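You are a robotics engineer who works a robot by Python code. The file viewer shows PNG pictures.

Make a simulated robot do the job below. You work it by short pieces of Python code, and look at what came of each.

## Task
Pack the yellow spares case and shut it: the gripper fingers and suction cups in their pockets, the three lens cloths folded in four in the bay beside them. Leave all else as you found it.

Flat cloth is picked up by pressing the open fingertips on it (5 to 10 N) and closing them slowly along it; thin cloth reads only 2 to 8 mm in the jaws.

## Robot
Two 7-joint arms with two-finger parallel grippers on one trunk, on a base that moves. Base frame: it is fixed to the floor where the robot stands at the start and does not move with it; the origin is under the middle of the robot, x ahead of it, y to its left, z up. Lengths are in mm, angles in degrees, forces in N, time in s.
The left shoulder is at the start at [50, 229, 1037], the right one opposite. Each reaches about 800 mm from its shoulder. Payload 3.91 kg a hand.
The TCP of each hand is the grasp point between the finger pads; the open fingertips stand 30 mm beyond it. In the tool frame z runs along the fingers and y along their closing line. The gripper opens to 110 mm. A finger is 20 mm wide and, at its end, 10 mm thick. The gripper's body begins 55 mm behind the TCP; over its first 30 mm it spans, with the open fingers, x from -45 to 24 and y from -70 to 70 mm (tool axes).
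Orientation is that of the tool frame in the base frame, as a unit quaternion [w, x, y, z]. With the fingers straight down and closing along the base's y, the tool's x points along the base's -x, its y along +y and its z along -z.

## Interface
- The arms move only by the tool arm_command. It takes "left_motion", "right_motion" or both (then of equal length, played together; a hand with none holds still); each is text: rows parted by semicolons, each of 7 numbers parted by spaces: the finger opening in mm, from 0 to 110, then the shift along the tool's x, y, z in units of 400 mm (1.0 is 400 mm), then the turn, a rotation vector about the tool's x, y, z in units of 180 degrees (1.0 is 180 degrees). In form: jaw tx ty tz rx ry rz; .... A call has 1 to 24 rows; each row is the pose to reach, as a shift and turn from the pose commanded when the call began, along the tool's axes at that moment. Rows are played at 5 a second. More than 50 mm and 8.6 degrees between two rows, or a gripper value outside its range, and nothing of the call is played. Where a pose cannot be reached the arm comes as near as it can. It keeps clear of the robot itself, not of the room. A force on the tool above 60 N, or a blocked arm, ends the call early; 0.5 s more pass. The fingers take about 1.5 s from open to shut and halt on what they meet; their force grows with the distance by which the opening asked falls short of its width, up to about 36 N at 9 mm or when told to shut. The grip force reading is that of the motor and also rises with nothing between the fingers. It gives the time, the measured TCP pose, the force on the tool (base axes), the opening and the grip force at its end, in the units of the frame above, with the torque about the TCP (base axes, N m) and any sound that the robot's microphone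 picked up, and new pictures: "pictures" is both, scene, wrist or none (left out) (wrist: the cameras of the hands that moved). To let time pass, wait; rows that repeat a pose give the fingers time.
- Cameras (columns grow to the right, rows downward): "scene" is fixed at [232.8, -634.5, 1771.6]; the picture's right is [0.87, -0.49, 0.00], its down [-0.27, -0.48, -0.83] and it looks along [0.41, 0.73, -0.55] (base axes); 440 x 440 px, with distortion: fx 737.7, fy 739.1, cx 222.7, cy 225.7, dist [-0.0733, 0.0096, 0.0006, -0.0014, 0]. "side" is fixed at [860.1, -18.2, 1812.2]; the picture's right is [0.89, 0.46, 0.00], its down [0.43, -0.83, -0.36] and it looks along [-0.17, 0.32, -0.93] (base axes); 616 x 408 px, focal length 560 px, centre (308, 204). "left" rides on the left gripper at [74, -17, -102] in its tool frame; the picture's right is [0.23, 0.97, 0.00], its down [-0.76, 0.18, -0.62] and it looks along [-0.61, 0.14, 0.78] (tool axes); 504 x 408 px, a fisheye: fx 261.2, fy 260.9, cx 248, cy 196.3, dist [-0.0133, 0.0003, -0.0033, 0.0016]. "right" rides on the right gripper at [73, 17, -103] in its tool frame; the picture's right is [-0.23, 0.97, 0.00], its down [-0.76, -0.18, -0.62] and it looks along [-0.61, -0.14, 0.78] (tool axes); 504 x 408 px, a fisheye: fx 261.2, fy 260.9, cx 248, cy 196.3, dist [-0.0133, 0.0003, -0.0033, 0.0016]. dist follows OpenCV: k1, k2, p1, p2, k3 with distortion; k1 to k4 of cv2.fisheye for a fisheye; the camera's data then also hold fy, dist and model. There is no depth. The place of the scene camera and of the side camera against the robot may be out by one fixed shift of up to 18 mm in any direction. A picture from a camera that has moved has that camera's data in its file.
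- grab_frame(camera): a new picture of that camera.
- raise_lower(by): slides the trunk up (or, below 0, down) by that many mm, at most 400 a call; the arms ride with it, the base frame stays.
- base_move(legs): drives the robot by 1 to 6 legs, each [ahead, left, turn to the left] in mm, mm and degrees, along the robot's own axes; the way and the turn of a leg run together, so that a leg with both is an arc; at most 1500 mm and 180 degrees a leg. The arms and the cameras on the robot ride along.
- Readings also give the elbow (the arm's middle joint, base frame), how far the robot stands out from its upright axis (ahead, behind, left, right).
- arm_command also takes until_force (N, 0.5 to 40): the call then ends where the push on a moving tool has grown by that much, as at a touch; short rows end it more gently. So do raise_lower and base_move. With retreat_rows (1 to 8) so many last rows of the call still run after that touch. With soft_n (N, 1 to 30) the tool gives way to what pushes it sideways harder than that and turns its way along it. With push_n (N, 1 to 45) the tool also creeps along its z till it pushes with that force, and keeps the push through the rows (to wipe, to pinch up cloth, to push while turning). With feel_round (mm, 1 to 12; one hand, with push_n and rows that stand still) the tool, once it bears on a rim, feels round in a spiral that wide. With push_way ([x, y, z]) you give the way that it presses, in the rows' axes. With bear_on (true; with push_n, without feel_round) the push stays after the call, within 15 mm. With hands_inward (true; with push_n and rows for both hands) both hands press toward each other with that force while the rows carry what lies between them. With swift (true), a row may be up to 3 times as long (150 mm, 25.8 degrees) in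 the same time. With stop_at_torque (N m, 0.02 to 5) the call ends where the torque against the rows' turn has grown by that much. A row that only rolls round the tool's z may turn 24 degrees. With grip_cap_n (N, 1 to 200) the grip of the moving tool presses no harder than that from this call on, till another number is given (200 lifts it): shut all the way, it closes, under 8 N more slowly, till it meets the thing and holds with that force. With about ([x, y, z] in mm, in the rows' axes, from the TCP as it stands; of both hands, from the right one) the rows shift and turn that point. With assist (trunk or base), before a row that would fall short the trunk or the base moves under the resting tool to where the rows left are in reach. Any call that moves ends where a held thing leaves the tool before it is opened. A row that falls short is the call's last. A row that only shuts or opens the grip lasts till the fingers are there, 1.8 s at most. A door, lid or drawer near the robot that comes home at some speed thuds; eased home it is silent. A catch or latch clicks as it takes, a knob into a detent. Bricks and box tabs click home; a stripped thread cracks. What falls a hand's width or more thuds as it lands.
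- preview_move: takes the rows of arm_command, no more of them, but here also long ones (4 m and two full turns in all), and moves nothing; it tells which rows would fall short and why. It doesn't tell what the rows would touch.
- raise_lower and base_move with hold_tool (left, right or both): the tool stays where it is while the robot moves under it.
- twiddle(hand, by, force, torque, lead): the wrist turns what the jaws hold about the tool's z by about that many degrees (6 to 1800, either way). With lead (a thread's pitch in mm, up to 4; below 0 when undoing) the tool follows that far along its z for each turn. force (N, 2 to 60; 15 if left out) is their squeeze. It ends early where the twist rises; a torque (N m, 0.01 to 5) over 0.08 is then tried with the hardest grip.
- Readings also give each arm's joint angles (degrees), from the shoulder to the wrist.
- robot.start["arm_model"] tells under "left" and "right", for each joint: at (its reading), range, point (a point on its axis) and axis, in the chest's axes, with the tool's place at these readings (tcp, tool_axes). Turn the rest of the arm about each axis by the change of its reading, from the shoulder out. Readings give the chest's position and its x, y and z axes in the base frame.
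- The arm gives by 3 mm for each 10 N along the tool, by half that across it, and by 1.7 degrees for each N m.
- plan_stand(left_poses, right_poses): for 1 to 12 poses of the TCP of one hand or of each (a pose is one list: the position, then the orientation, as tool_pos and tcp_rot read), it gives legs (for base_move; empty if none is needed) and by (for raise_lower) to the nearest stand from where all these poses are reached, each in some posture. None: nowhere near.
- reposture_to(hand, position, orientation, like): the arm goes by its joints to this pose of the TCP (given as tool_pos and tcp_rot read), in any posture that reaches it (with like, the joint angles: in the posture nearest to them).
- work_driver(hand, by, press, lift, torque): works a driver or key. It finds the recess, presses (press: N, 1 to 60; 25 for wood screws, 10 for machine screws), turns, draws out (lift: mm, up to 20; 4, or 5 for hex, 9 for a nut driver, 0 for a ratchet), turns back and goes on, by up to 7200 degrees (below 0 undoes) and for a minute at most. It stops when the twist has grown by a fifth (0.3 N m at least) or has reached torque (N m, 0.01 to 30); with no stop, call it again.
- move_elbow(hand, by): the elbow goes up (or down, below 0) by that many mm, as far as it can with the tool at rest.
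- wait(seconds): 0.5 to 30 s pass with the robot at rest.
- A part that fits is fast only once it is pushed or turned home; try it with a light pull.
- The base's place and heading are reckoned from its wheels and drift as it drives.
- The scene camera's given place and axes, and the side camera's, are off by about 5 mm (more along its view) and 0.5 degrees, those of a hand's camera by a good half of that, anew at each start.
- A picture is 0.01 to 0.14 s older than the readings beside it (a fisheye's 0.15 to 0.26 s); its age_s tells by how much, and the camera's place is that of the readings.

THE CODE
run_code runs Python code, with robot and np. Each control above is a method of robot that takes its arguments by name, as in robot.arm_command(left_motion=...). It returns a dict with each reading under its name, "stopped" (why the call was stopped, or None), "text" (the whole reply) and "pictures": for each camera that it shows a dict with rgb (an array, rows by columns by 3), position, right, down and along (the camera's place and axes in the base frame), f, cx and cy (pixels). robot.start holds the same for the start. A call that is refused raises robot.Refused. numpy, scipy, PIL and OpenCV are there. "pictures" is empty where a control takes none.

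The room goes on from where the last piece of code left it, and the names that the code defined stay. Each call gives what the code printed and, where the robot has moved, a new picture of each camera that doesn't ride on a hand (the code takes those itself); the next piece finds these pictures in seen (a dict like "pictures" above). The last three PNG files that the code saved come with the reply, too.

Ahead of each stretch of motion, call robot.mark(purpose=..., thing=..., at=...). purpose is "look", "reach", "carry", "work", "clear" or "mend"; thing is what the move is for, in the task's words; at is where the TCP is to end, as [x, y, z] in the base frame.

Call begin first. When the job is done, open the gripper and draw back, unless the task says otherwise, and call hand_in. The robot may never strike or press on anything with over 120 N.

Request:
begin()

```text
The code runs in /workdir/runs/start0.
clock: 0.0
left_tool_pos: [511.9, 309.5, 1154.1]
left_tcp_rot: [0.002, 0.003, 1.0, 0.001]
left_force: [0.0, 0.0, 0.0]
left_ft_torque: [0.0, 0.0, 0.0]
left_finger_gap: 109.9
left_grip_force: 0.1
left_joint angles: [138.2, 31.6, -123.0, 55.0, -55.3, 109.4, -163.0]
left_elbow: [240.0, 377.0, 1232.9]
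right_tool_pos: [464.0, -130.9, 1108.5]
right_tcp_rot: [-0.001, 0.003, 1.0, -0.002]
right_force: [0.0, 0.0, 0.0]
right_ft_torque: [0.0, 0.0, 0.0]
right_finger_gap: 109.9
right_grip_force: 0.0
right_joint angles: [137.8, 23.6, -115.1, 77.7, -47.8, 97.6, -132.7]
right_elbow: [252.0, -336.8, 1246.9]
trunk travel left (down, up): [-257.0, 246.0]
robot x, y, heading: [1.5, -2.8, -0.3]
stands out: [560.0, 300.0, 450.0, 410.0]
chest position: [-0.1, 0.2, 1036.6]
chest axes: [[1.0, 0.0, 0.0], [0.0, 1.0, 0.0], [0.0, 0.0, 1.0]]
at 0 s; pictures: scene, side
```

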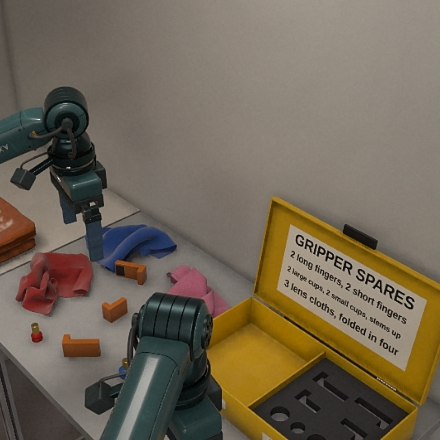

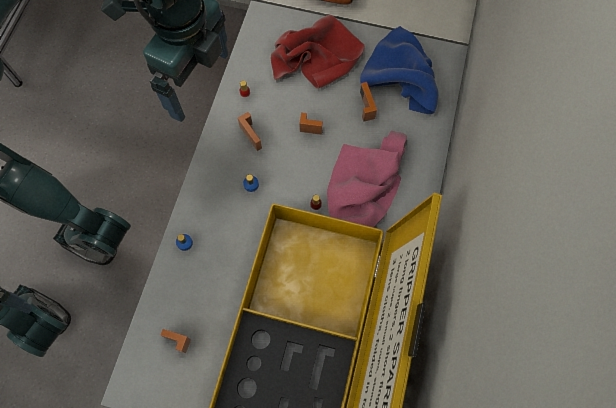

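```python
from PIL import Image
import cv2, json
print(robot.start.keys())
for k,v in robot.start.items():
    if k not in('pictures',): print(k, v if k!='text' else '')
def up(rgb,s=3,box=None):
    im=Image.fromarray(rgb)
    if box: im=im.crop(box)
    return im.resize((int(im.width*s),int(im.height*s)),Image.LANCZOS)
P={}
for c in ['scene','side','left','right']:
    r=robot.grab_frame(camera=c)
    print(r.keys())
    P[c]=r['pictures'][c] if 'pictures' in r else r
    print({k:v for k,v in P[c].items() if k!='rgb'})
up(P['scene']['rgb'],3).save('scene.png'); up(P['side']['rgb'],2.5).save('side.png')
Image.fromarray(np.hstack([np.array(up(P['left']['rgb'],1.6)),np.array(up(P['right']['rgb'],1.6))])).save('hands.png')
```

```text
dict_keys(['stopped', 'text', 'clock', 'left_tool_pos', 'left_tcp_rot', 'left_force', 'left_ft_torque', 'left_finger_gap', 'left_grip_force', 'left_joint angles', 'left_elbow', 'right_tool_pos', 'right_tcp_rot', 'right_force', 'right_ft_torque', 'right_finger_gap', 'right_grip_force', 'right_joint angles', 'right_elbow', 'trunk travel left (down, up)', 'robot x, y, heading', 'stands out', 'chest position', 'chest axes', 'pictures', 'arm_model'])
stopped None
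text 
clock 0.0
left_tool_pos [511.9, 309.5, 1154.1]
left_tcp_rot [0.002, 0.003, 1.0, 0.001]
left_force [0.0, 0.0, 0.0]
left_ft_torque [0.0, 0.0, 0.0]
left_finger_gap 109.9
left_grip_force 0.1
left_joint angles [138.2, 31.6, -123.0, 55.0, -55.3, 109.4, -163.0]
left_elbow [240.0, 377.0, 1232.9]
right_tool_pos [464.0, -130.9, 1108.5]
right_tcp_rot [-0.001, 0.003, 1.0, -0.002]
right_force [0.0, 0.0, 0.0]
right_ft_torque [0.0, 0.0, 0.0]
right_finger_gap 109.9
right_grip_force 0.0
right_joint angles [137.8, 23.6, -115.1, 77.7, -47.8, 97.6, -132.7]
right_elbow [252.0, -336.8, 1246.9]
trunk travel left (down, up) [-257.0, 246.0]
robot x, y, heading [1.5, -2.8, -0.3]
stands out [560.0, 300.0, 450.0, 410.0]
chest position [-0.1, 0.2, 1036.6]
chest axes [[1.0, 0.0, 0.0], [0.0, 1.0, 0.0], [0.0, 0.0, 1.0]]
arm_model {'left': {'at': [138.2, 31.65, -122.98, 54.96, -55.25, 109.36, -162.95], 'range': [[-66.0, 170.0], [-23.0, 147.0], [-147.0, 147.0], [2.0, 144.0], [-164.0, 164.0], [-115.0, 115.0], [-172.0, 172.0]], 'point': [[50.0, 164.6, 0.0], [50.0, 229.0, 0.0], [102.8, 277.8, 59.0], [239.9, 377.4, 196.0], [327.4, 366.9, 239.1], [510.6, 309.1, 307.6], [510.9, 309.2, 252.6]], 'axis': [[0.0, -1.0, 0.0], [-0.7455, 0.0, 0.6666], [-0.5674, -0.5247, -0.6346], [0.4349, 0.4634, -0.7721], [-0.8982, 0.2835, -0.3359], [0.2998, 0.954, 0.0033], [-0.0054, -0.0018, 1.0]], 'slides': [False, False, False, False, False, False, False], 'tcp': [511.6, 309.5, 117.6], 'tool_axes': [[-1.0, 0.007, -0.0053], [0.007, 1.0, 0.0019], [0.0054, 0.0018, -1.0]]}, 'right': {'at': [137.82, 23.64, -115.13, 77.73, -47.77, 97.57, -132.73], 'range': [[-66.0, 170.0], [-23.0, 147.0], [-147.0, 147.0], [2.0, 144.0], [-164.0, 164.0], [-115.0, 115.0], [-172.0, 172.0]], 'point': [[50.0, -164.6, 0.0], [50.0, -229.0, 0.0], [107.2, -266.3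, 63.1], [251.9, -336.7, 210.1], [326.4, -278.4, 235.8], [464.4, -130.5, 262.0], [464.3, -130.6, 207.0]], 'axis': [[0.0, -1.0, 0.0], [0.741, 0.0, -0.6715], [0.6151, -0.4009, 0.6789], [-0.5566, 0.3891, 0.7341], [0.6764, 0.7253, 0.1284], [-0.7313, 0.682, -0.0003], [-0.002, -0.0027, -1.0]], 'slides': [False, False, False, False, False, False, False], 'tcp': [464.0, -131.0, 72.0], 'tool_axes': [[-1.0, 0.0048, 0.002], [0.0048, 1.0, -0.0027], [-0.002, -0.0027, -1.0]]}}
dict_keys(['stopped', 'text', 'taken', 'pictures'])
{'position': array([ 232.8, -634.5, 1771.6]), 'right': array([ 0.8738, -0.4863,  0.    ]), 'down': array([-0.2681, -0.4817, -0.8343]), 'along': array([ 0.4057,  0.729 , -0.5513]), 'f': 737.7, 'cx': 222.7, 'cy': 225.7, 'fy': 739.1, 'dist': array([-0.0733,  0.0096,  0.0006, -0.0014,  0.    ]), 'model': 'radial', 'age_s': 0.12}
dict_keys(['stopped', 'text', 'taken', 'pictures'])
{'position': array([ 860.1,  -18.2, 1812.2]), 'right': array([0.8877, 0.4604, 0.    ]), 'down': array([ 0.4291, -0.8273, -0.3625]), 'along': array([-0.1669,  0.3218, -0.932 ]), 'f': 560.5, 'cx': 308.0, 'cy': 204.0, 'age_s': 0.095}
dict_keys(['stopped', 'text', 'taken', 'pictures'])
{'position': array([ 438.2,  293. , 1256.1]), 'right': array([-2.218e-01,  9.751e-01,  1.000e-04]), 'down': array([0.7602, 0.1728, 0.6263]), 'along': array([ 0.6107,  0.139 , -0.7795]), 'f': 261.2, 'cx': 248.0, 'cy': 196.3, 'fy': 260.9, 'dist': array([-0.0133,  0.0003, -0.0033,  0.0016]), 'model': 'fisheye', 'age_s': 0.22}
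dict_keys(['stopped', 'text', 'taken', 'pictures'])
{'position': array([ 390.8, -112.2, 1210.7]), 'right': array([ 0.2305,  0.973 , -0.0042]), 'down': array([ 0.7632, -0.1781,  0.6211]), 'along': array([ 0.6036, -0.1463, -0.7837]), 'f': 261.2, 'cx': 248.0, 'cy': 196.3, 'fy': 260.9, 'dist': array([-0.0133,  0.0003, -0.0033,  0.0016]), 'model': 'fisheye', 'age_s': 0.185}
at 0 s; pictures: scene.png, side.png, hands.png
```

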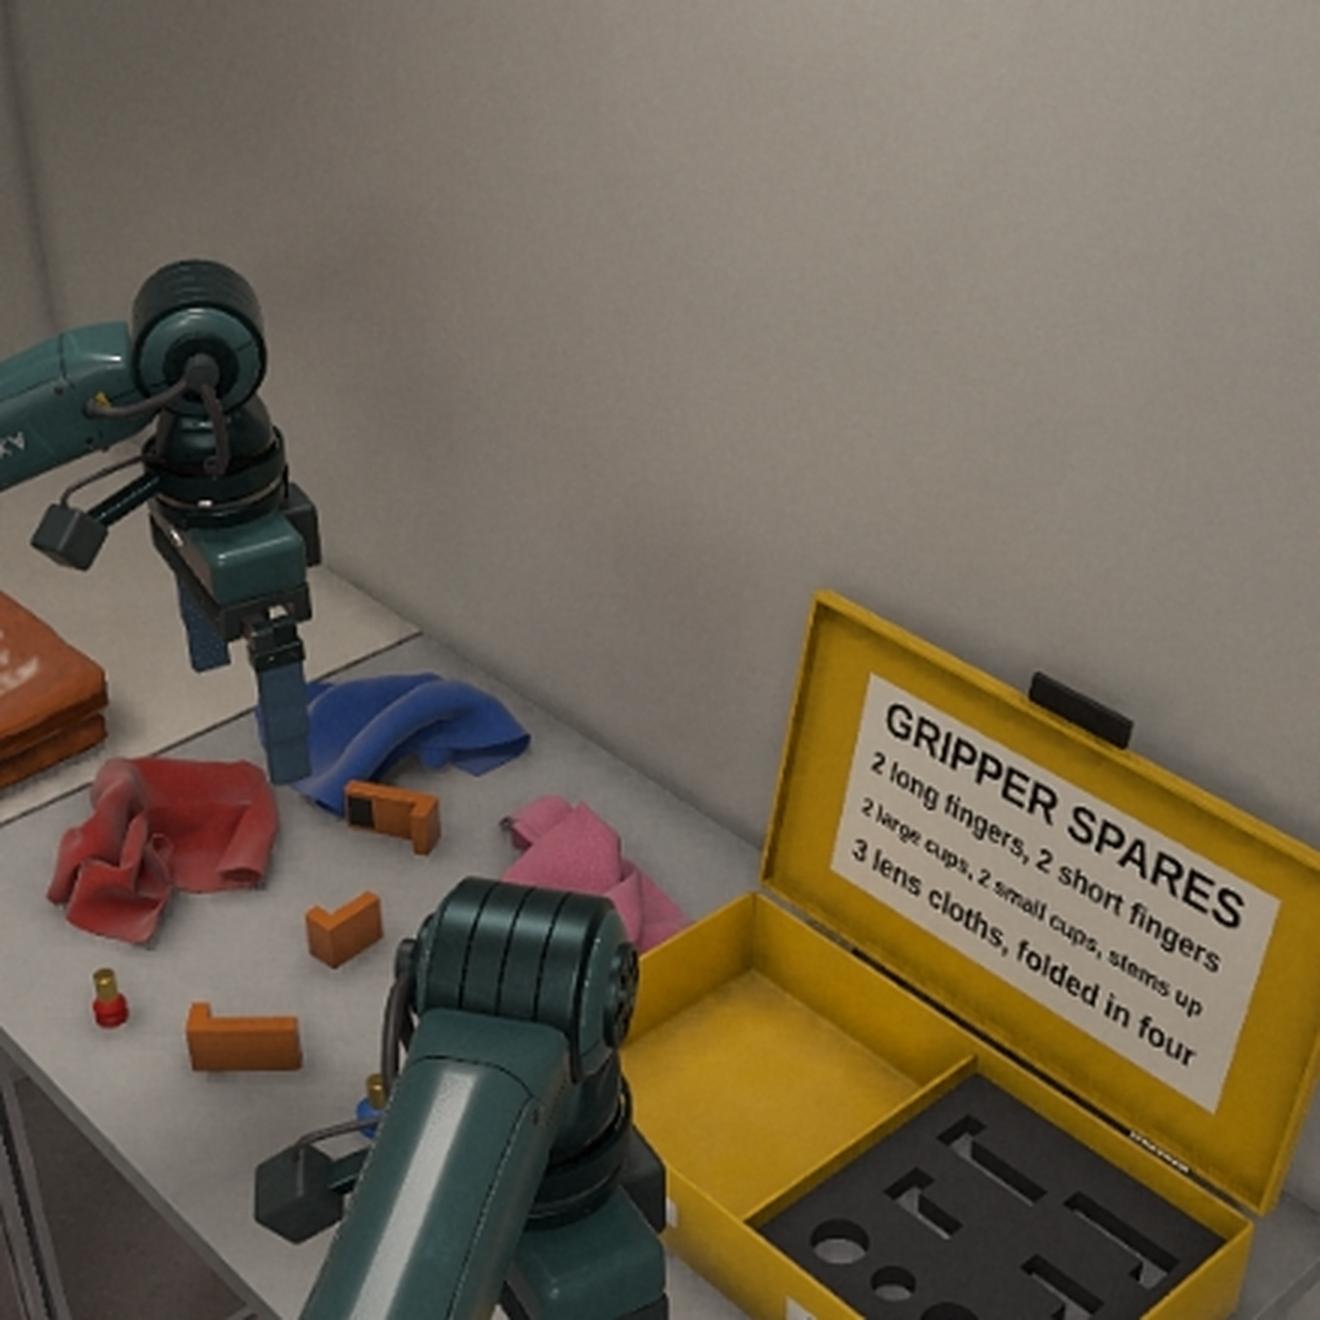

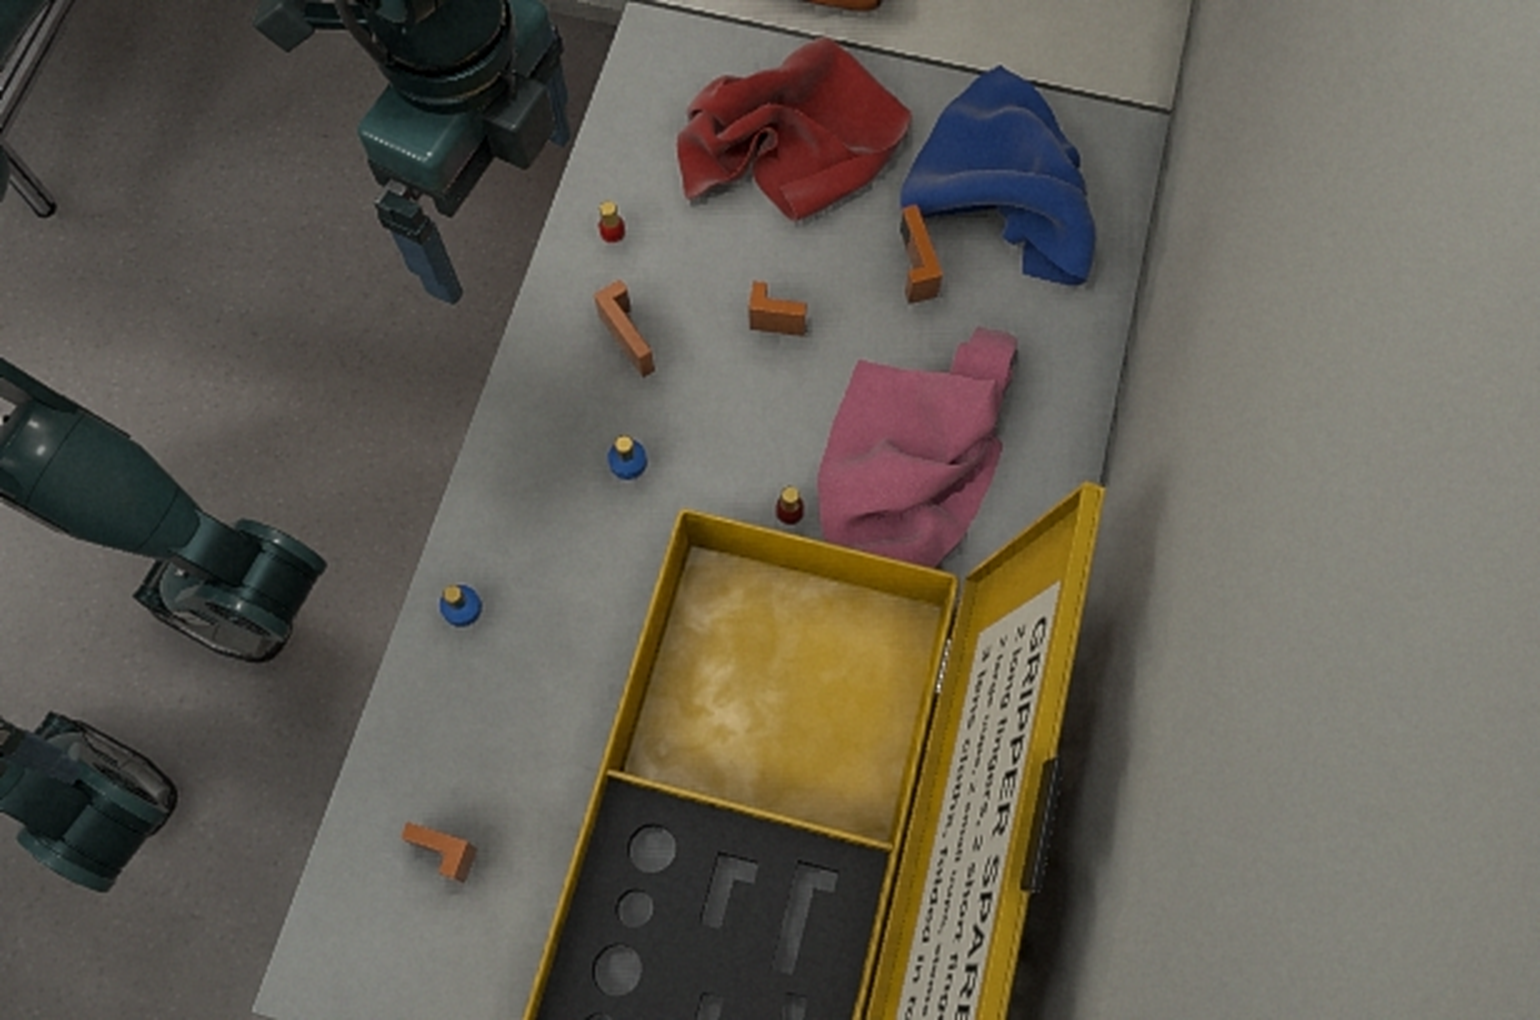

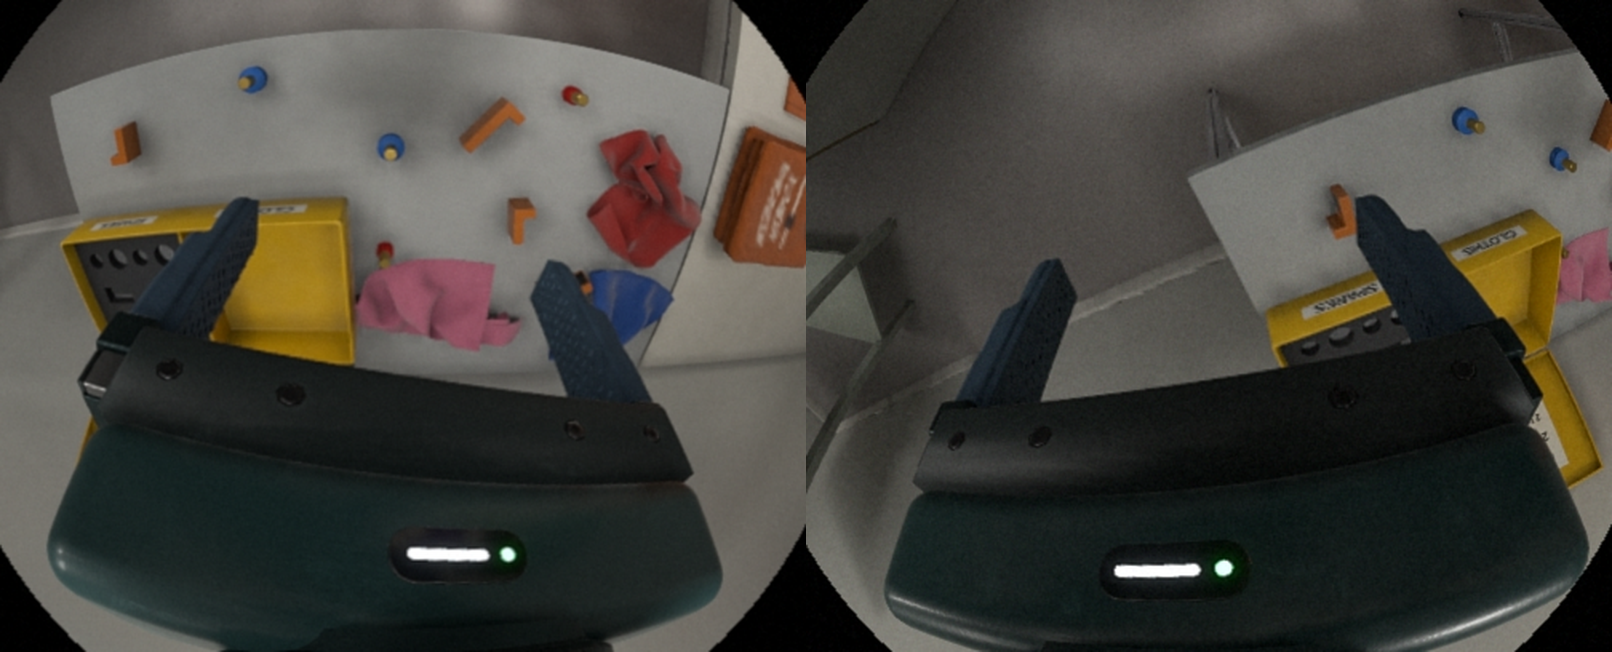

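```python
from scipy.spatial.transform import Rotation as Rot
from scipy.optimize import least_squares
from PIL import ImageDraw
def camR(c): 
    M=np.array([c['right'],c['down'],c['along']],float)
    u,s,vt=np.linalg.svd(M); return u@vt
def proj(c,X):
    X=np.asarray(X,float); sh=X.shape[:-1]; X=X.reshape(-1,3)
    Y=(X-np.array(c['position']))@camR(c).T
    m=c.get('model'); fx=c['f']; fy=c.get('fy',fx)
    if m=='fisheye':
        r=np.hypot(Y[:,0],Y[:,1]); th=np.arctan2(r,Y[:,2]); k=c['dist']
        td=th*(1+k[0]*th**2+k[1]*th**4+k[2]*th**6+k[3]*th**8)
        x=Y[:,0]/(r+1e-9)*td; y=Y[:,1]/(r+1e-9)*td
    else:
        x=Y[:,0]/Y[:,2]; y=Y[:,1]/Y[:,2]
        if m=='radial':
            k1,k2,p1,p2,k3=c['dist']; r2=x*x+y*y; d=1+k1*r2+k2*r2**2+k3*r2**3
            x,y=x*d+2*p1*x*y+p2*(r2+2*x*x), y*d+p1*(r2+2*y*y)+2*p2*x*y
    return np.stack([fx*x+c['cx'],fy*y+c['cy']],-1).reshape(sh+(2,))
def ray(c,uv):
    fx=c['f']; fy=c.get('fy',fx); m=c.get('model')
    x=(uv[0]-c['cx'])/fx; y=(uv[1]-c['cy'])/fy
    if m=='fisheye':
        td=np.hypot(x,y); th=td; k=c['dist']
        for _ in range(20): th=td/(1+k[0]*th**2+k[1]*th**4+k[2]*th**6+k[3]*th**8)
        d=np.array([np.sin(th)*x/(td+1e-12),np.sin(th)*y/(td+1e-12),np.cos(th)])
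    elif m=='radial':
        p=cv2.undistortPoints(np.array([[uv]],float),np.array([[fx,0,c['cx']],[0,fy,c['cy']],[0,0,1]]),np.array(c['dist']))[0,0]
        d=np.array([p[0],p[1],1])
    else: d=np.array([x,y,1])
    d=camR(c).T@d; return d/np.linalg.norm(d)
def onz(c,uv,z):
    d=ray(c,uv); p=np.array(c['position'],float); return p+d*(z-p[2])/d[2]
def tri(obs):
    A=np.zeros((3,3)); b=np.zeros(3)
    for c,uv in obs:
        d=ray(c,uv); M=np.eye(3)-np.outer(d,d); A+=M; b+=M@np.array(c['position'])
    X=np.linalg.solve(A,b)
    return X,[np.round(proj(c,X)-uv,1).tolist() for c,uv in obs]
def ortho(c,z,x0,x1,y0,y1,s=2,grid=50,raw=False):
    # picture: up = +x, left=+y
    xs=x1-(np.arange(int((x1-x0)*s))+.5)/s; ys=y1-(np.arange(int((y1-y0)*s))+.5)/s
    X,Y=np.meshgrid(xs,ys,indexing='ij')
    uv=proj(c,np.stack([X,Y,np.full_like(X,z)],-1)).astype(np.float32)
    im=cv2.remap(np.ascontiguousarray(c['rgb']),uv[...,0],uv[...,1],cv2.INTER_CUBIC)
    if raw: return im
    im=Image.fromarray(im); d=ImageDraw.Draw(im,'RGBA')
    if grid:
        for x in np.arange(np.ceil(x0/grid)*grid,x1,grid):
            d.line([(0,(x1-x)*s),(im.width,(x1-x)*s)],fill=(255,255,255,60)); d.text((2,(x1-x)*s),str(int(x)),fill=(0,255,0))
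        for y in np.arange(np.ceil(y0/grid)*grid,y1,grid):
            d.line([((y1-y)*s,0),((y1-y)*s,im.height)],fill=(255,255,255,60)); d.text(((y1-y)*s+2,2),str(int(y)),fill=(0,255,0))
    return im
def avg(cam,n=6):
    fr=[robot.grab_frame(camera=cam)['pictures'][cam] for _ in range(n)]
    c=dict(fr[-1]); c['rgb']=np.mean([f['rgb'].astype(float) for f in fr],0).round().astype(np.uint8); return c
P0={c:avg(c) for c in ['scene','side','left','right']}
print(np.abs(P0['side']['rgb'].astype(int)-P['side']['rgb']).mean())
def U(u,v,s): return np.array([(u+.5)/s-.5,(v+.5)/s-.5])
sc,sd,L,R=[P0[c] for c in ['scene','side','left','right']]
print('red stem top',tri([(sc,U(104,975,3)),(sd,U(609,208,2.5)),(L,U(582,99,1.6))]))
print('blue1 stem top',tri([(sc,U(376,1080,3)),(sd,U(624,443,2.5)),(L,U(391,153,1.6)),(R,U(1572-806,166,1.6))]))
print('blue2 stem top',tri([(sd,U(452,594,2.5)),(L,U(244,84,1.6)),(R,U(1480-806,126,1.6))]))
print('table corner',tri([(sd,U(253,1012,2.5)),(L,U(51,96,1.6)),(R,U(1188-806,179,1.6))]))
print('table corner',tri([(sd,U(627,3,2.5)),(L,U(728,90,1.6))]))
print('table corner back',tri([(sd,U(1170,111,2.5)),(sc,U(422,633,3))]))
print('case rim FL',tri([(sd,U(683,511,2.5)),(L,U(345,221,1.6)),(R,U(1561-806,234,1.6))]))
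print('case rim BL',tri([(sd,U(957,576,2.5)),(sc,U(755,893,3))]))
print('lid top L',tri([(sd,U(1090,483,2.5)),(sc,U(818,594,3))]))
up(L['rgb'][::-1,::-1],3).save('l.png'); up(R['rgb'][::-1,::-1],3).save('r.png')
```

```text
1.3244670974450385
red stem top (array([442.88721024, 498.39219622, 821.37682446]), [[0.4, -1.2], [0.6, 1.6], [1.0, -1.7]])
blue1 stem top (array([560.19096767, 316.02177382, 827.80821039]), [[1.4, -1.6], [0.1, 1.9], [1.0, -1.9], [0.6, -0.6]])
blue2 stem top (array([508.95817694, 152.32007202, 833.27760048]), [[0.1, 1.2], [0.7, -2.0], [1.0, 1.5]])
table corner (array([ 533.80752432, -159.91798068,  794.77787889]), [[-0.7, 2.2], [-0.1, -1.0], [2.4, 0.3]])
table corner (array([339.77518647, 704.58008813, 803.92382389]), [[0.0, 0.2], [0.2, 0.0]])
table corner back (array([815.21571345, 840.36961709, 778.7554767 ]), [[0.1, 0.3], [-0.3, -0.2]])
case rim FL (array([635.83111085, 280.38941925, 861.83431322]), [[1.2, 0.6], [-1.0, -0.7], [1.0, -0.6]])
case rim BL (array([831.7767942 , 328.26080807, 855.21278036]), [[0.2, 0.7], [-0.6, -0.2]])
lid top L (array([ 881.70275848,  341.72780666, 1061.44736956]), [[-0.1, -0.2], [0.1, 0.1]])
at 0 s; pictures: l.png, r.png
```

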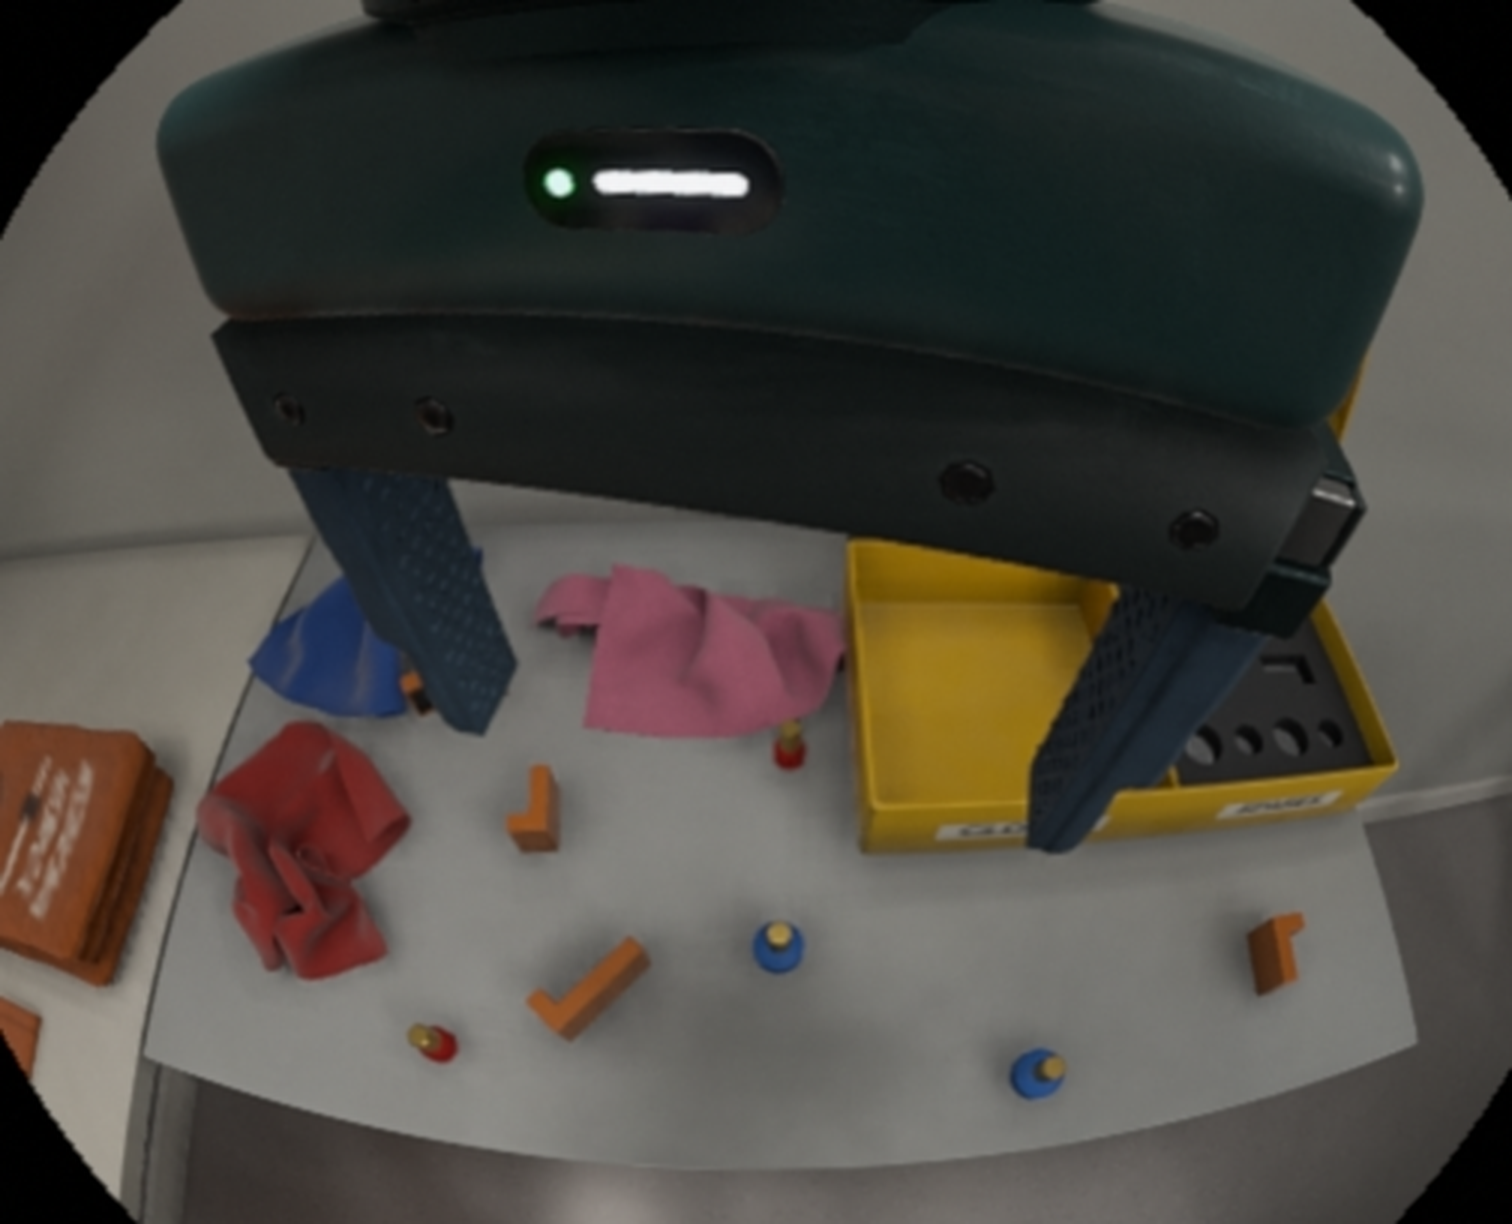

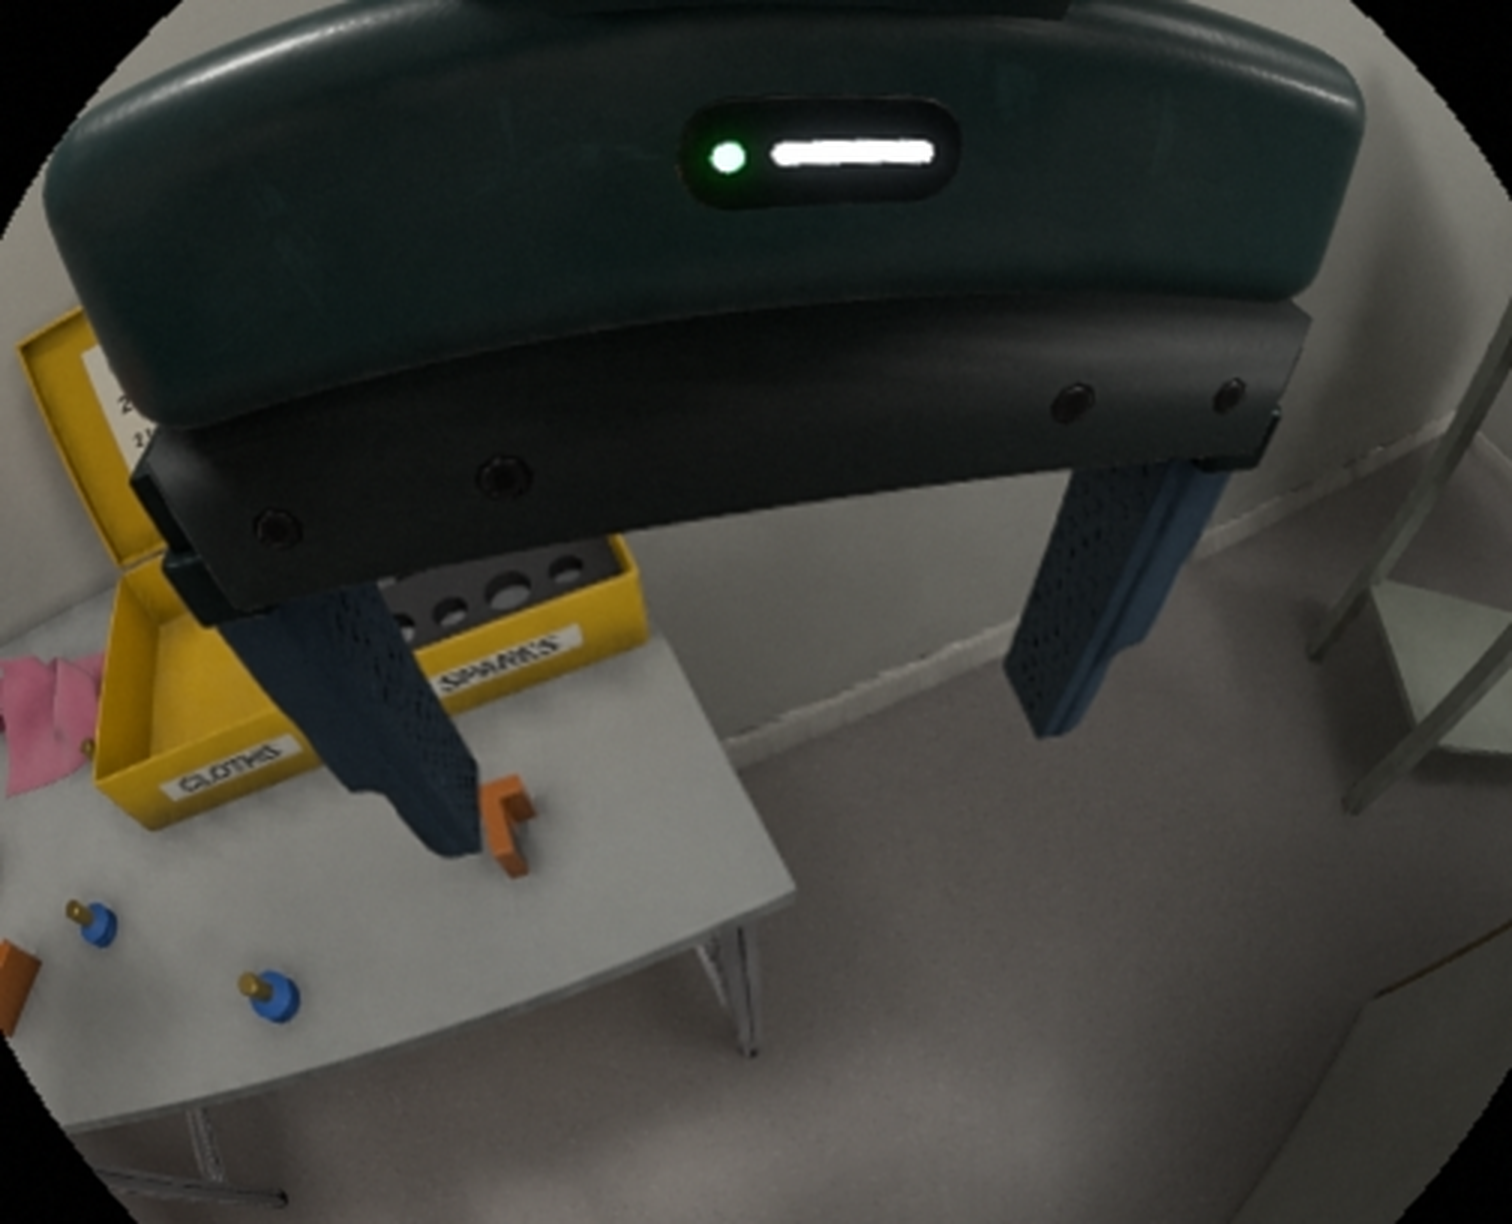

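```python
ortho(sd,788,300,1000,-250,900,1.3).save('a.png')
ortho(L,788,300,1000,-250,900,1.3).save('b.png')
ortho(sc,788,300,1000,-250,900,1.3).save('c.png')
```

```text
at 0 s; pictures: a.png, b.png, c.png
```

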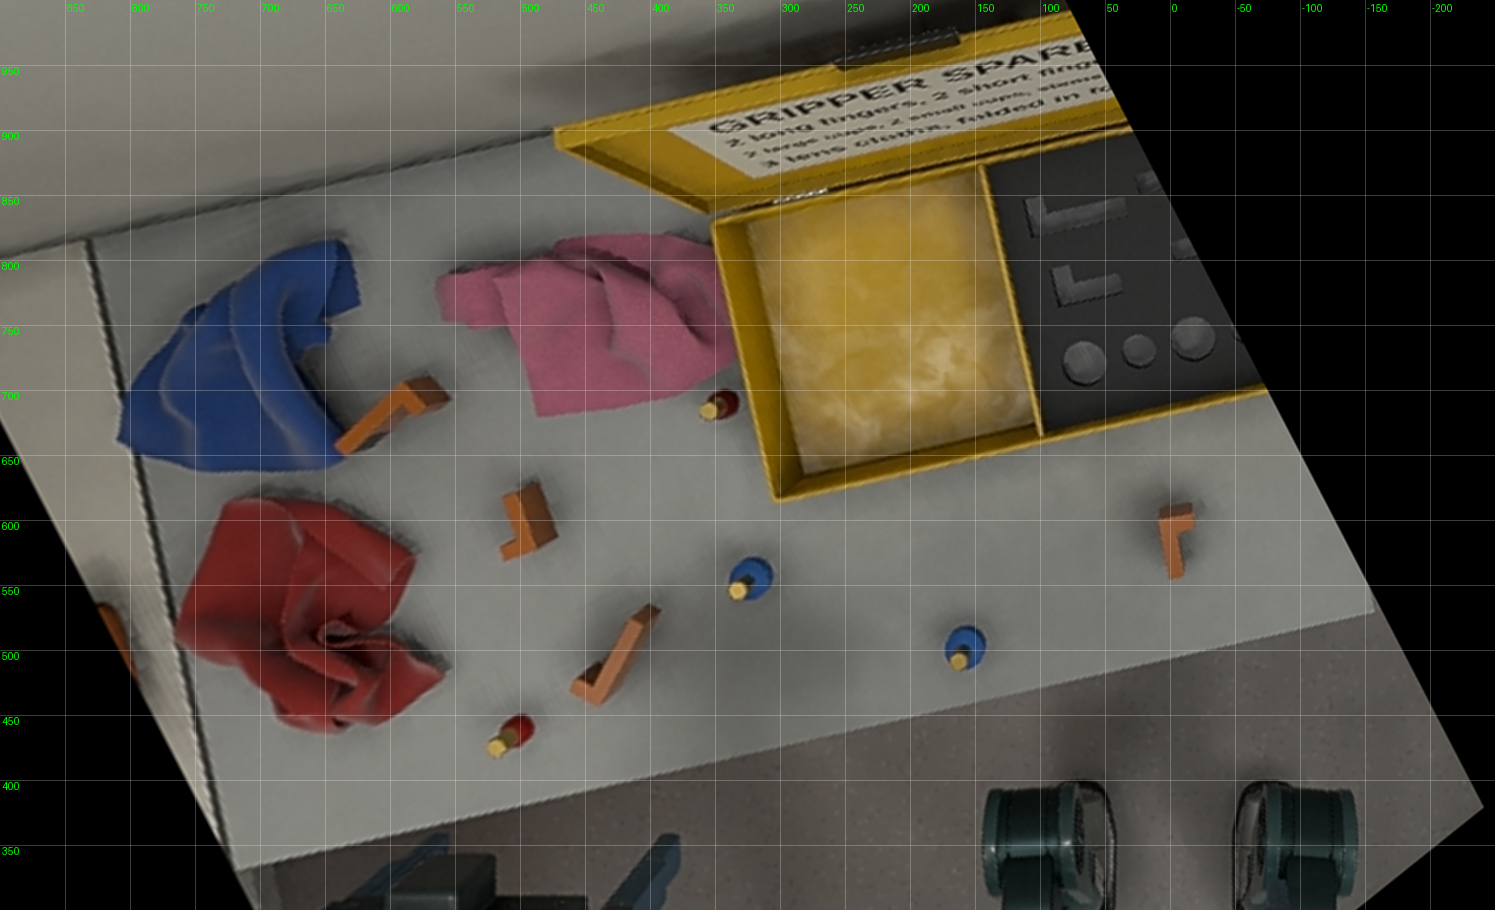

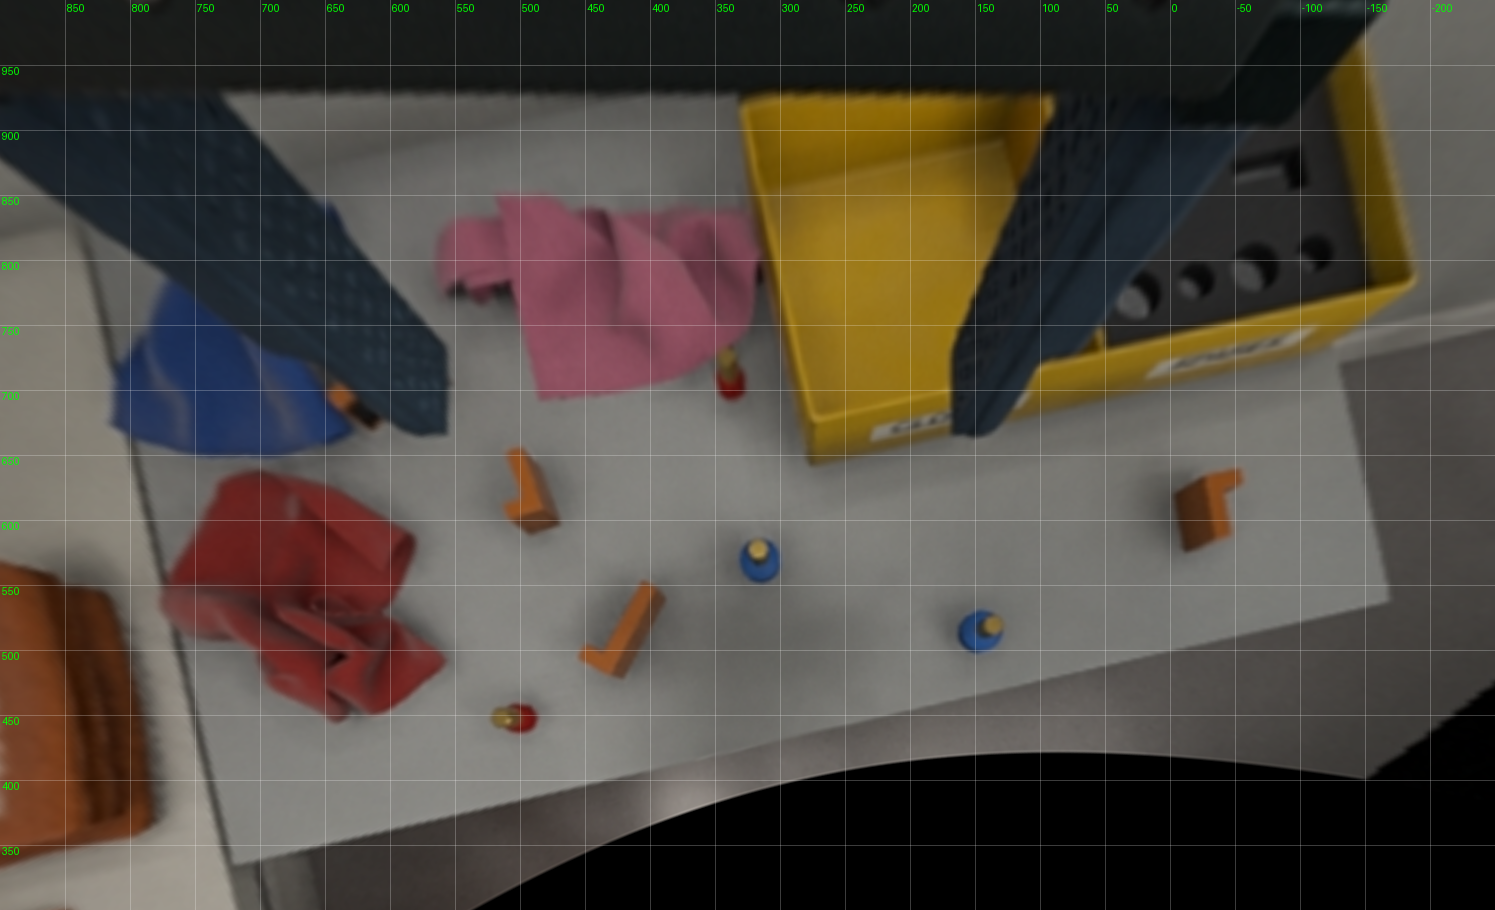

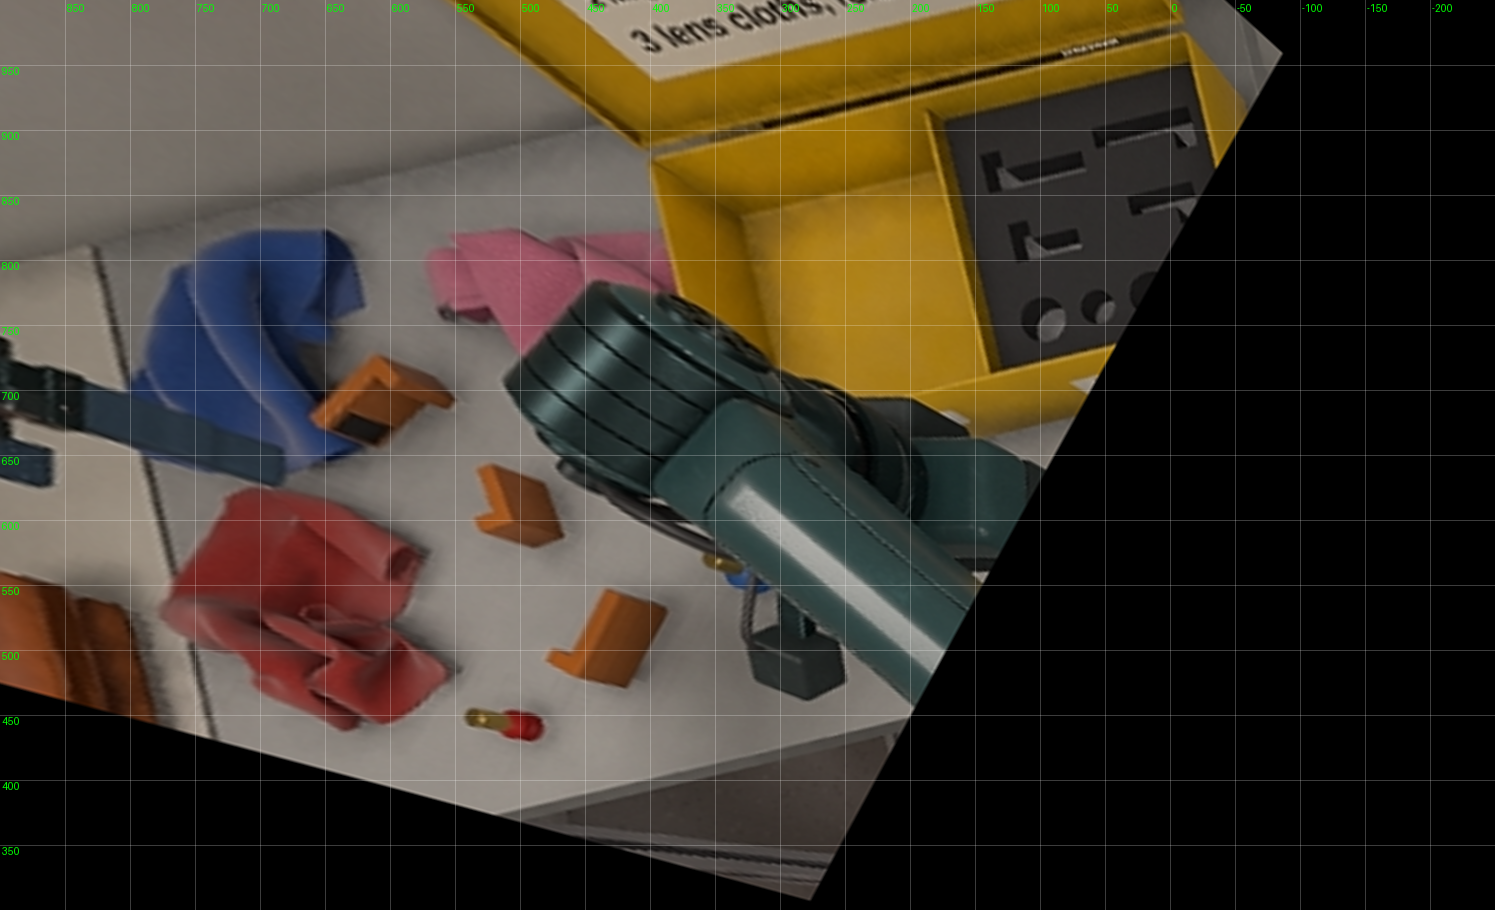

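```python
AM=robot.start['arm_model']
def fk(hand,q,full=False):
    m=AM[hand]; Rr=np.eye(3); t=np.zeros(3); pts=[]
    for i in range(7):
        a=np.array(m['axis'][i]); a=a/np.linalg.norm(a); p=np.array(m['point'][i])
        pts.append(Rr@p+t)
        Ri=Rot.from_rotvec(a*np.radians(q[i]-m['at'][i])).as_matrix()
        t=t+Rr@(p-Ri@p); Rr=Rr@Ri
    A=np.array(m['tool_axes']).T
    if full: return Rr@np.array(m['tcp'])+t, Rr@A, pts
    return Rr@np.array(m['tcp'])+t, Rr@A
def ik(hand,p,Rm,q0=None,w=0.02):
    m=AM[hand]; lo,hi=np.array(m['range']).T; q0=np.array(m['at'] if q0 is None else q0,float)
    def res(q):
        pp,RR=fk(hand,q); return np.r_[pp-p,np.degrees(Rot.from_matrix(Rm.T@RR).as_rotvec())*3,w*(q-q0)]
    s=least_squares(res,np.clip(q0,lo+2.1,hi-2.1),bounds=(lo+2,hi-2)); return s.x,np.linalg.norm(s.fun[:6])
def Rz(a): return Rot.from_euler('z',a,degrees=True).as_matrix()
RD=np.diag([-1.,1,-1])
def down(yaw): return Rz(yaw)@RD
def quat(Rm): q=Rot.from_matrix(Rm).as_quat(); return [float(q[3]),float(q[0]),float(q[1]),float(q[2])]
def qR(q): return Rot.from_quat([q[1],q[2],q[3],q[0]]).as_matrix()
TH=12.9
def T2B(u,v,z=0): return Rz(TH)@np.array([u,v,z],float)
def B2T(p): return Rz(-TH)@np.array(p,float)
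items={'short1':(595,-12),'blue2':(510,152),'blue1':(562,316),'red2':(695,337),'long1':(505,418),'short2':(610,490),'red1':(443,499),'long2':(685,597)}
for k,v in items.items(): print(k,B2T([*v,0]).round())
pk={'pl1':(842,60),'pl2':(868,-30),'ps1':(785,50),'ps2':(812,-45),'c4':(750,-70),'c1':(728,55)}
for k,v in pk.items(): print(k,B2T([*v,0]).round())
for su,sv in [(260,300),(290,300),(290,260),(310,300)]:
    out=[]
    for k,v in {**items,**pk}.items():
        t=B2T([*v,0]); p=np.array([t[0]-su,t[1]-sv,850-1037.]); 
        q,e=ik('right',p,down(0)); out.append(f'{k}:{e:.0f}')
    print(su,sv,out)
poses=[[*v,850,*quat(down(TH))] for v in list(items.values())+[pk['pl2'],pk['c4']]]
r=robot.plan_stand(right_poses=poses); print(r)
```

```text
short1 [ 577. -145.    0.]
blue2 [531.  34.   0.]
blue1 [618. 183.   0.]
red2 [753. 173.   0.]
long1 [586. 295.   0.]
short2 [704. 341.   0.]
red1 [543. 388.   0.]
long2 [801. 429.   0.]
pl1 [ 834. -129.    0.]
pl2 [ 839. -223.    0.]
ps1 [ 776. -127.    0.]
ps2 [ 781. -225.    0.]
c4 [ 715. -236.    0.]
c1 [ 722. -109.    0.]
260 300 ['short1:0', 'blue2:8', 'blue1:0', 'red2:0', 'long1:0', 'short2:0', 'red1:0', 'long2:6', 'pl1:7', 'pl2:42', 'ps1:0', 'ps2:28', 'c4:20', 'c1:0']
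290 300 ['short1:0', 'blue2:28', 'blue1:0', 'red2:0', 'long1:0', 'short2:0', 'red1:0', 'long2:0', 'pl1:0', 'pl2:34', 'ps1:0', 'ps2:21', 'c4:16', 'c1:0']
290 260 ['short1:0', 'blue2:31', 'blue1:0', 'red2:0', 'long1:0', 'short2:0', 'red1:0', 'long2:15', 'pl1:0', 'pl2:18', 'ps1:0', 'ps2:5', 'c4:0', 'c1:0']
310 300 ['short1:0', 'blue2:41', 'blue1:0', 'red2:0', 'long1:0', 'short2:0', 'red1:0', 'long2:0', 'pl1:0', 'pl2:29', 'ps1:0', 'ps2:18', 'c4:14', 'c1:0']
{'stopped': None, 'text': 'legs: [[225.0, 225.0, 0.0], [0.0, 0.0, 90.0]]\nby: -200.0', 'legs': [[225.0, 225.0, 0.0], [0.0, 0.0, 90.0]], 'by': -200.0, 'pictures': {}}
at 0 s; pictures: scene, side
```

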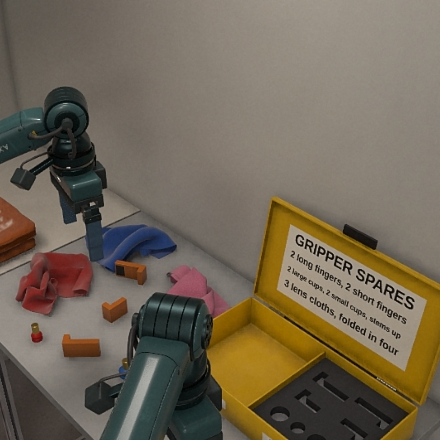

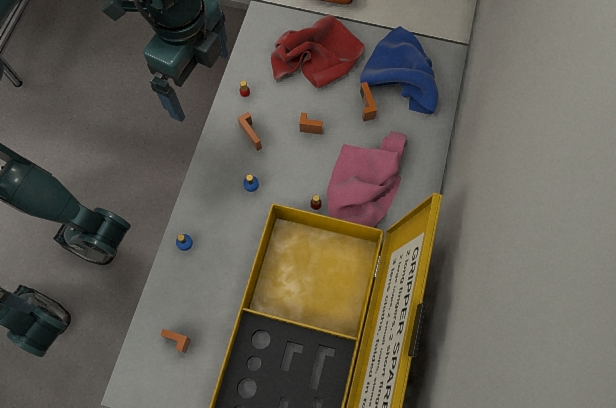

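```python
import time
rng=np.random.default_rng(0)
def ikm(hand,p,Rm,n=6):
    m=AM[hand]; lo,hi=np.array(m['range']).T; best=None
    seeds=[m['at'],[60,40,-60,60,-50,60,-100],[90,30,-90,60,-60,90,-130],[30,20,-20,90,0,-60,0]]+[rng.uniform(lo,hi) for _ in range(n)]
    for s in seeds:
        q,e=ik(hand,p,Rm,s,w=0.005)
        if best is None or e<best[1]: best=(q,e)
        if e<0.5: break
    return best
t0=time.time()
for su,sv,cz in [(290,300,1037),(290,300,1100),(290,200,1037)]:
    print(su,sv,cz)
    for k,v in {**items,**pk}.items():
        t=B2T([*v,0]); p=np.array([t[0]-su,t[1]-sv,850.-cz]); 
        q,e=ikm('right',p,down(0),2); print('  ',k,round(e),q.round())
print(time.time()-t0)
```

```text
290 300 1037
   short1 0 [ 121.  104. -115.  124.  -93.   98. -159.]
   blue2 28 [  50.   76.  -47.  142.   94. -101.   64.]
   blue1 0 [ 124.   32. -125.  129.  -75.   62.  -96.]
   red2 0 [ 118.   27. -126.   99.  -67.   65. -121.]
   long1 0 [ 125.    8. -119.  122.  -67.   55.  -83.]
   short2 0 [ 117.    1. -121.   92.  -60.   62. -104.]
   red1 0 [ 131.  -12. -115.  112.  -55.   49.  -79.]
   long2 0 [ 104.  -21. -121.   42.  -54.   77. -125.]
   pl1 0 [ 107.   52. -120.   66.  -74.   80. -170.]
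   pl2 0 [  65.   35.   -6.   45.   21. -112.  -23.]
   ps1 0 [ 121.   60. -135.   84.  -73.   75. -164.]
   ps2 0 [  53.   53.  -20.   67.   52. -113.   -8.]
   c4 0 [  35.   63.   -9.   83.   63. -113.   -3.]
   c1 0 [ 127.   69. -136.  100.  -79.   78. -155.]
290 300 1100
   short1 0 [ 114.  104. -123.  123. -100.   86. -159.]
   blue2 22 [ 29.  74. -42. 142.  77. -95.  61.]
   blue1 0 [ 112.   31. -126.  127.  -89.   60.  -90.]
   red2 0 [ 111.   25. -129.   98.  -73.   59. -118.]
   long1 0 [ 111.    8. -120.  120.  -83.   57.  -75.]
   short2 0 [ 110.   -1. -124.   91.  -66.   57. -102.]
   red1 0 [ 119.  -15. -119.  110.  -70.   48.  -70.]
   long2 0 [  95.  -21. -120.   40.  -62.   74. -124.]
   pl1 0 [  98.   52. -117.   65.  -76.   74. -170.]
   pl2 0 [  59.   35.   -5.   43.   22. -104.  -22.]
   ps1 0 [ 113.   58. -137.   83.  -74.   66. -164.]
   ps2 0 [  43.   40.    1.   65.   30. -113.  -18.]
   c4 0 [  26.   51.    4.   81.   47. -113.  -10.]
   c1 0 [ 120.   67. -140.   99.  -82.   67. -155.]
290 200 1037
   short1 0 [ 126.   93. -125.  136.  -90.   92. -136.]
   blue2 24 [  61.   45.  -59.  142.   90. -113.   93.]
   blue1 0 [ 123.   11. -121.  118.  -67.   57.  -90.]
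   red2 0 [ 115.   11. -123.   90.  -62.   65. -114.]
   long1 0 [ 126.  -11. -117.  104.  -56.   54.  -86.]
   short2 0 [ 114.  -17. -119.   71.  -54.   67. -106.]
   red1 0 [102. -21. -97.  89. -79.  79. -72.]
   long2 49 [  90.  -21.  -90.   44.  -91.   78. -115.]
   pl1 0 [ 114.   43. -130.   76.  -67.   73. -156.]
   pl2 0 [ 108.   50. -122.   65.  -72.   79. -170.]
   ps1 0 [ 120.   51. -133.   94.  -72.   72. -148.]
   ps2 0 [ 120.   59. -135.   83.  -72.   75. -164.]
   c4 0 [ 128.   73. -136.   98.  -81.   80. -159.]
   c1 0 [ 125.   58. -134.  108.  -76.   72. -139.]
4.647074937820435
at 0 s; pictures: none, as the robot has not moved
```

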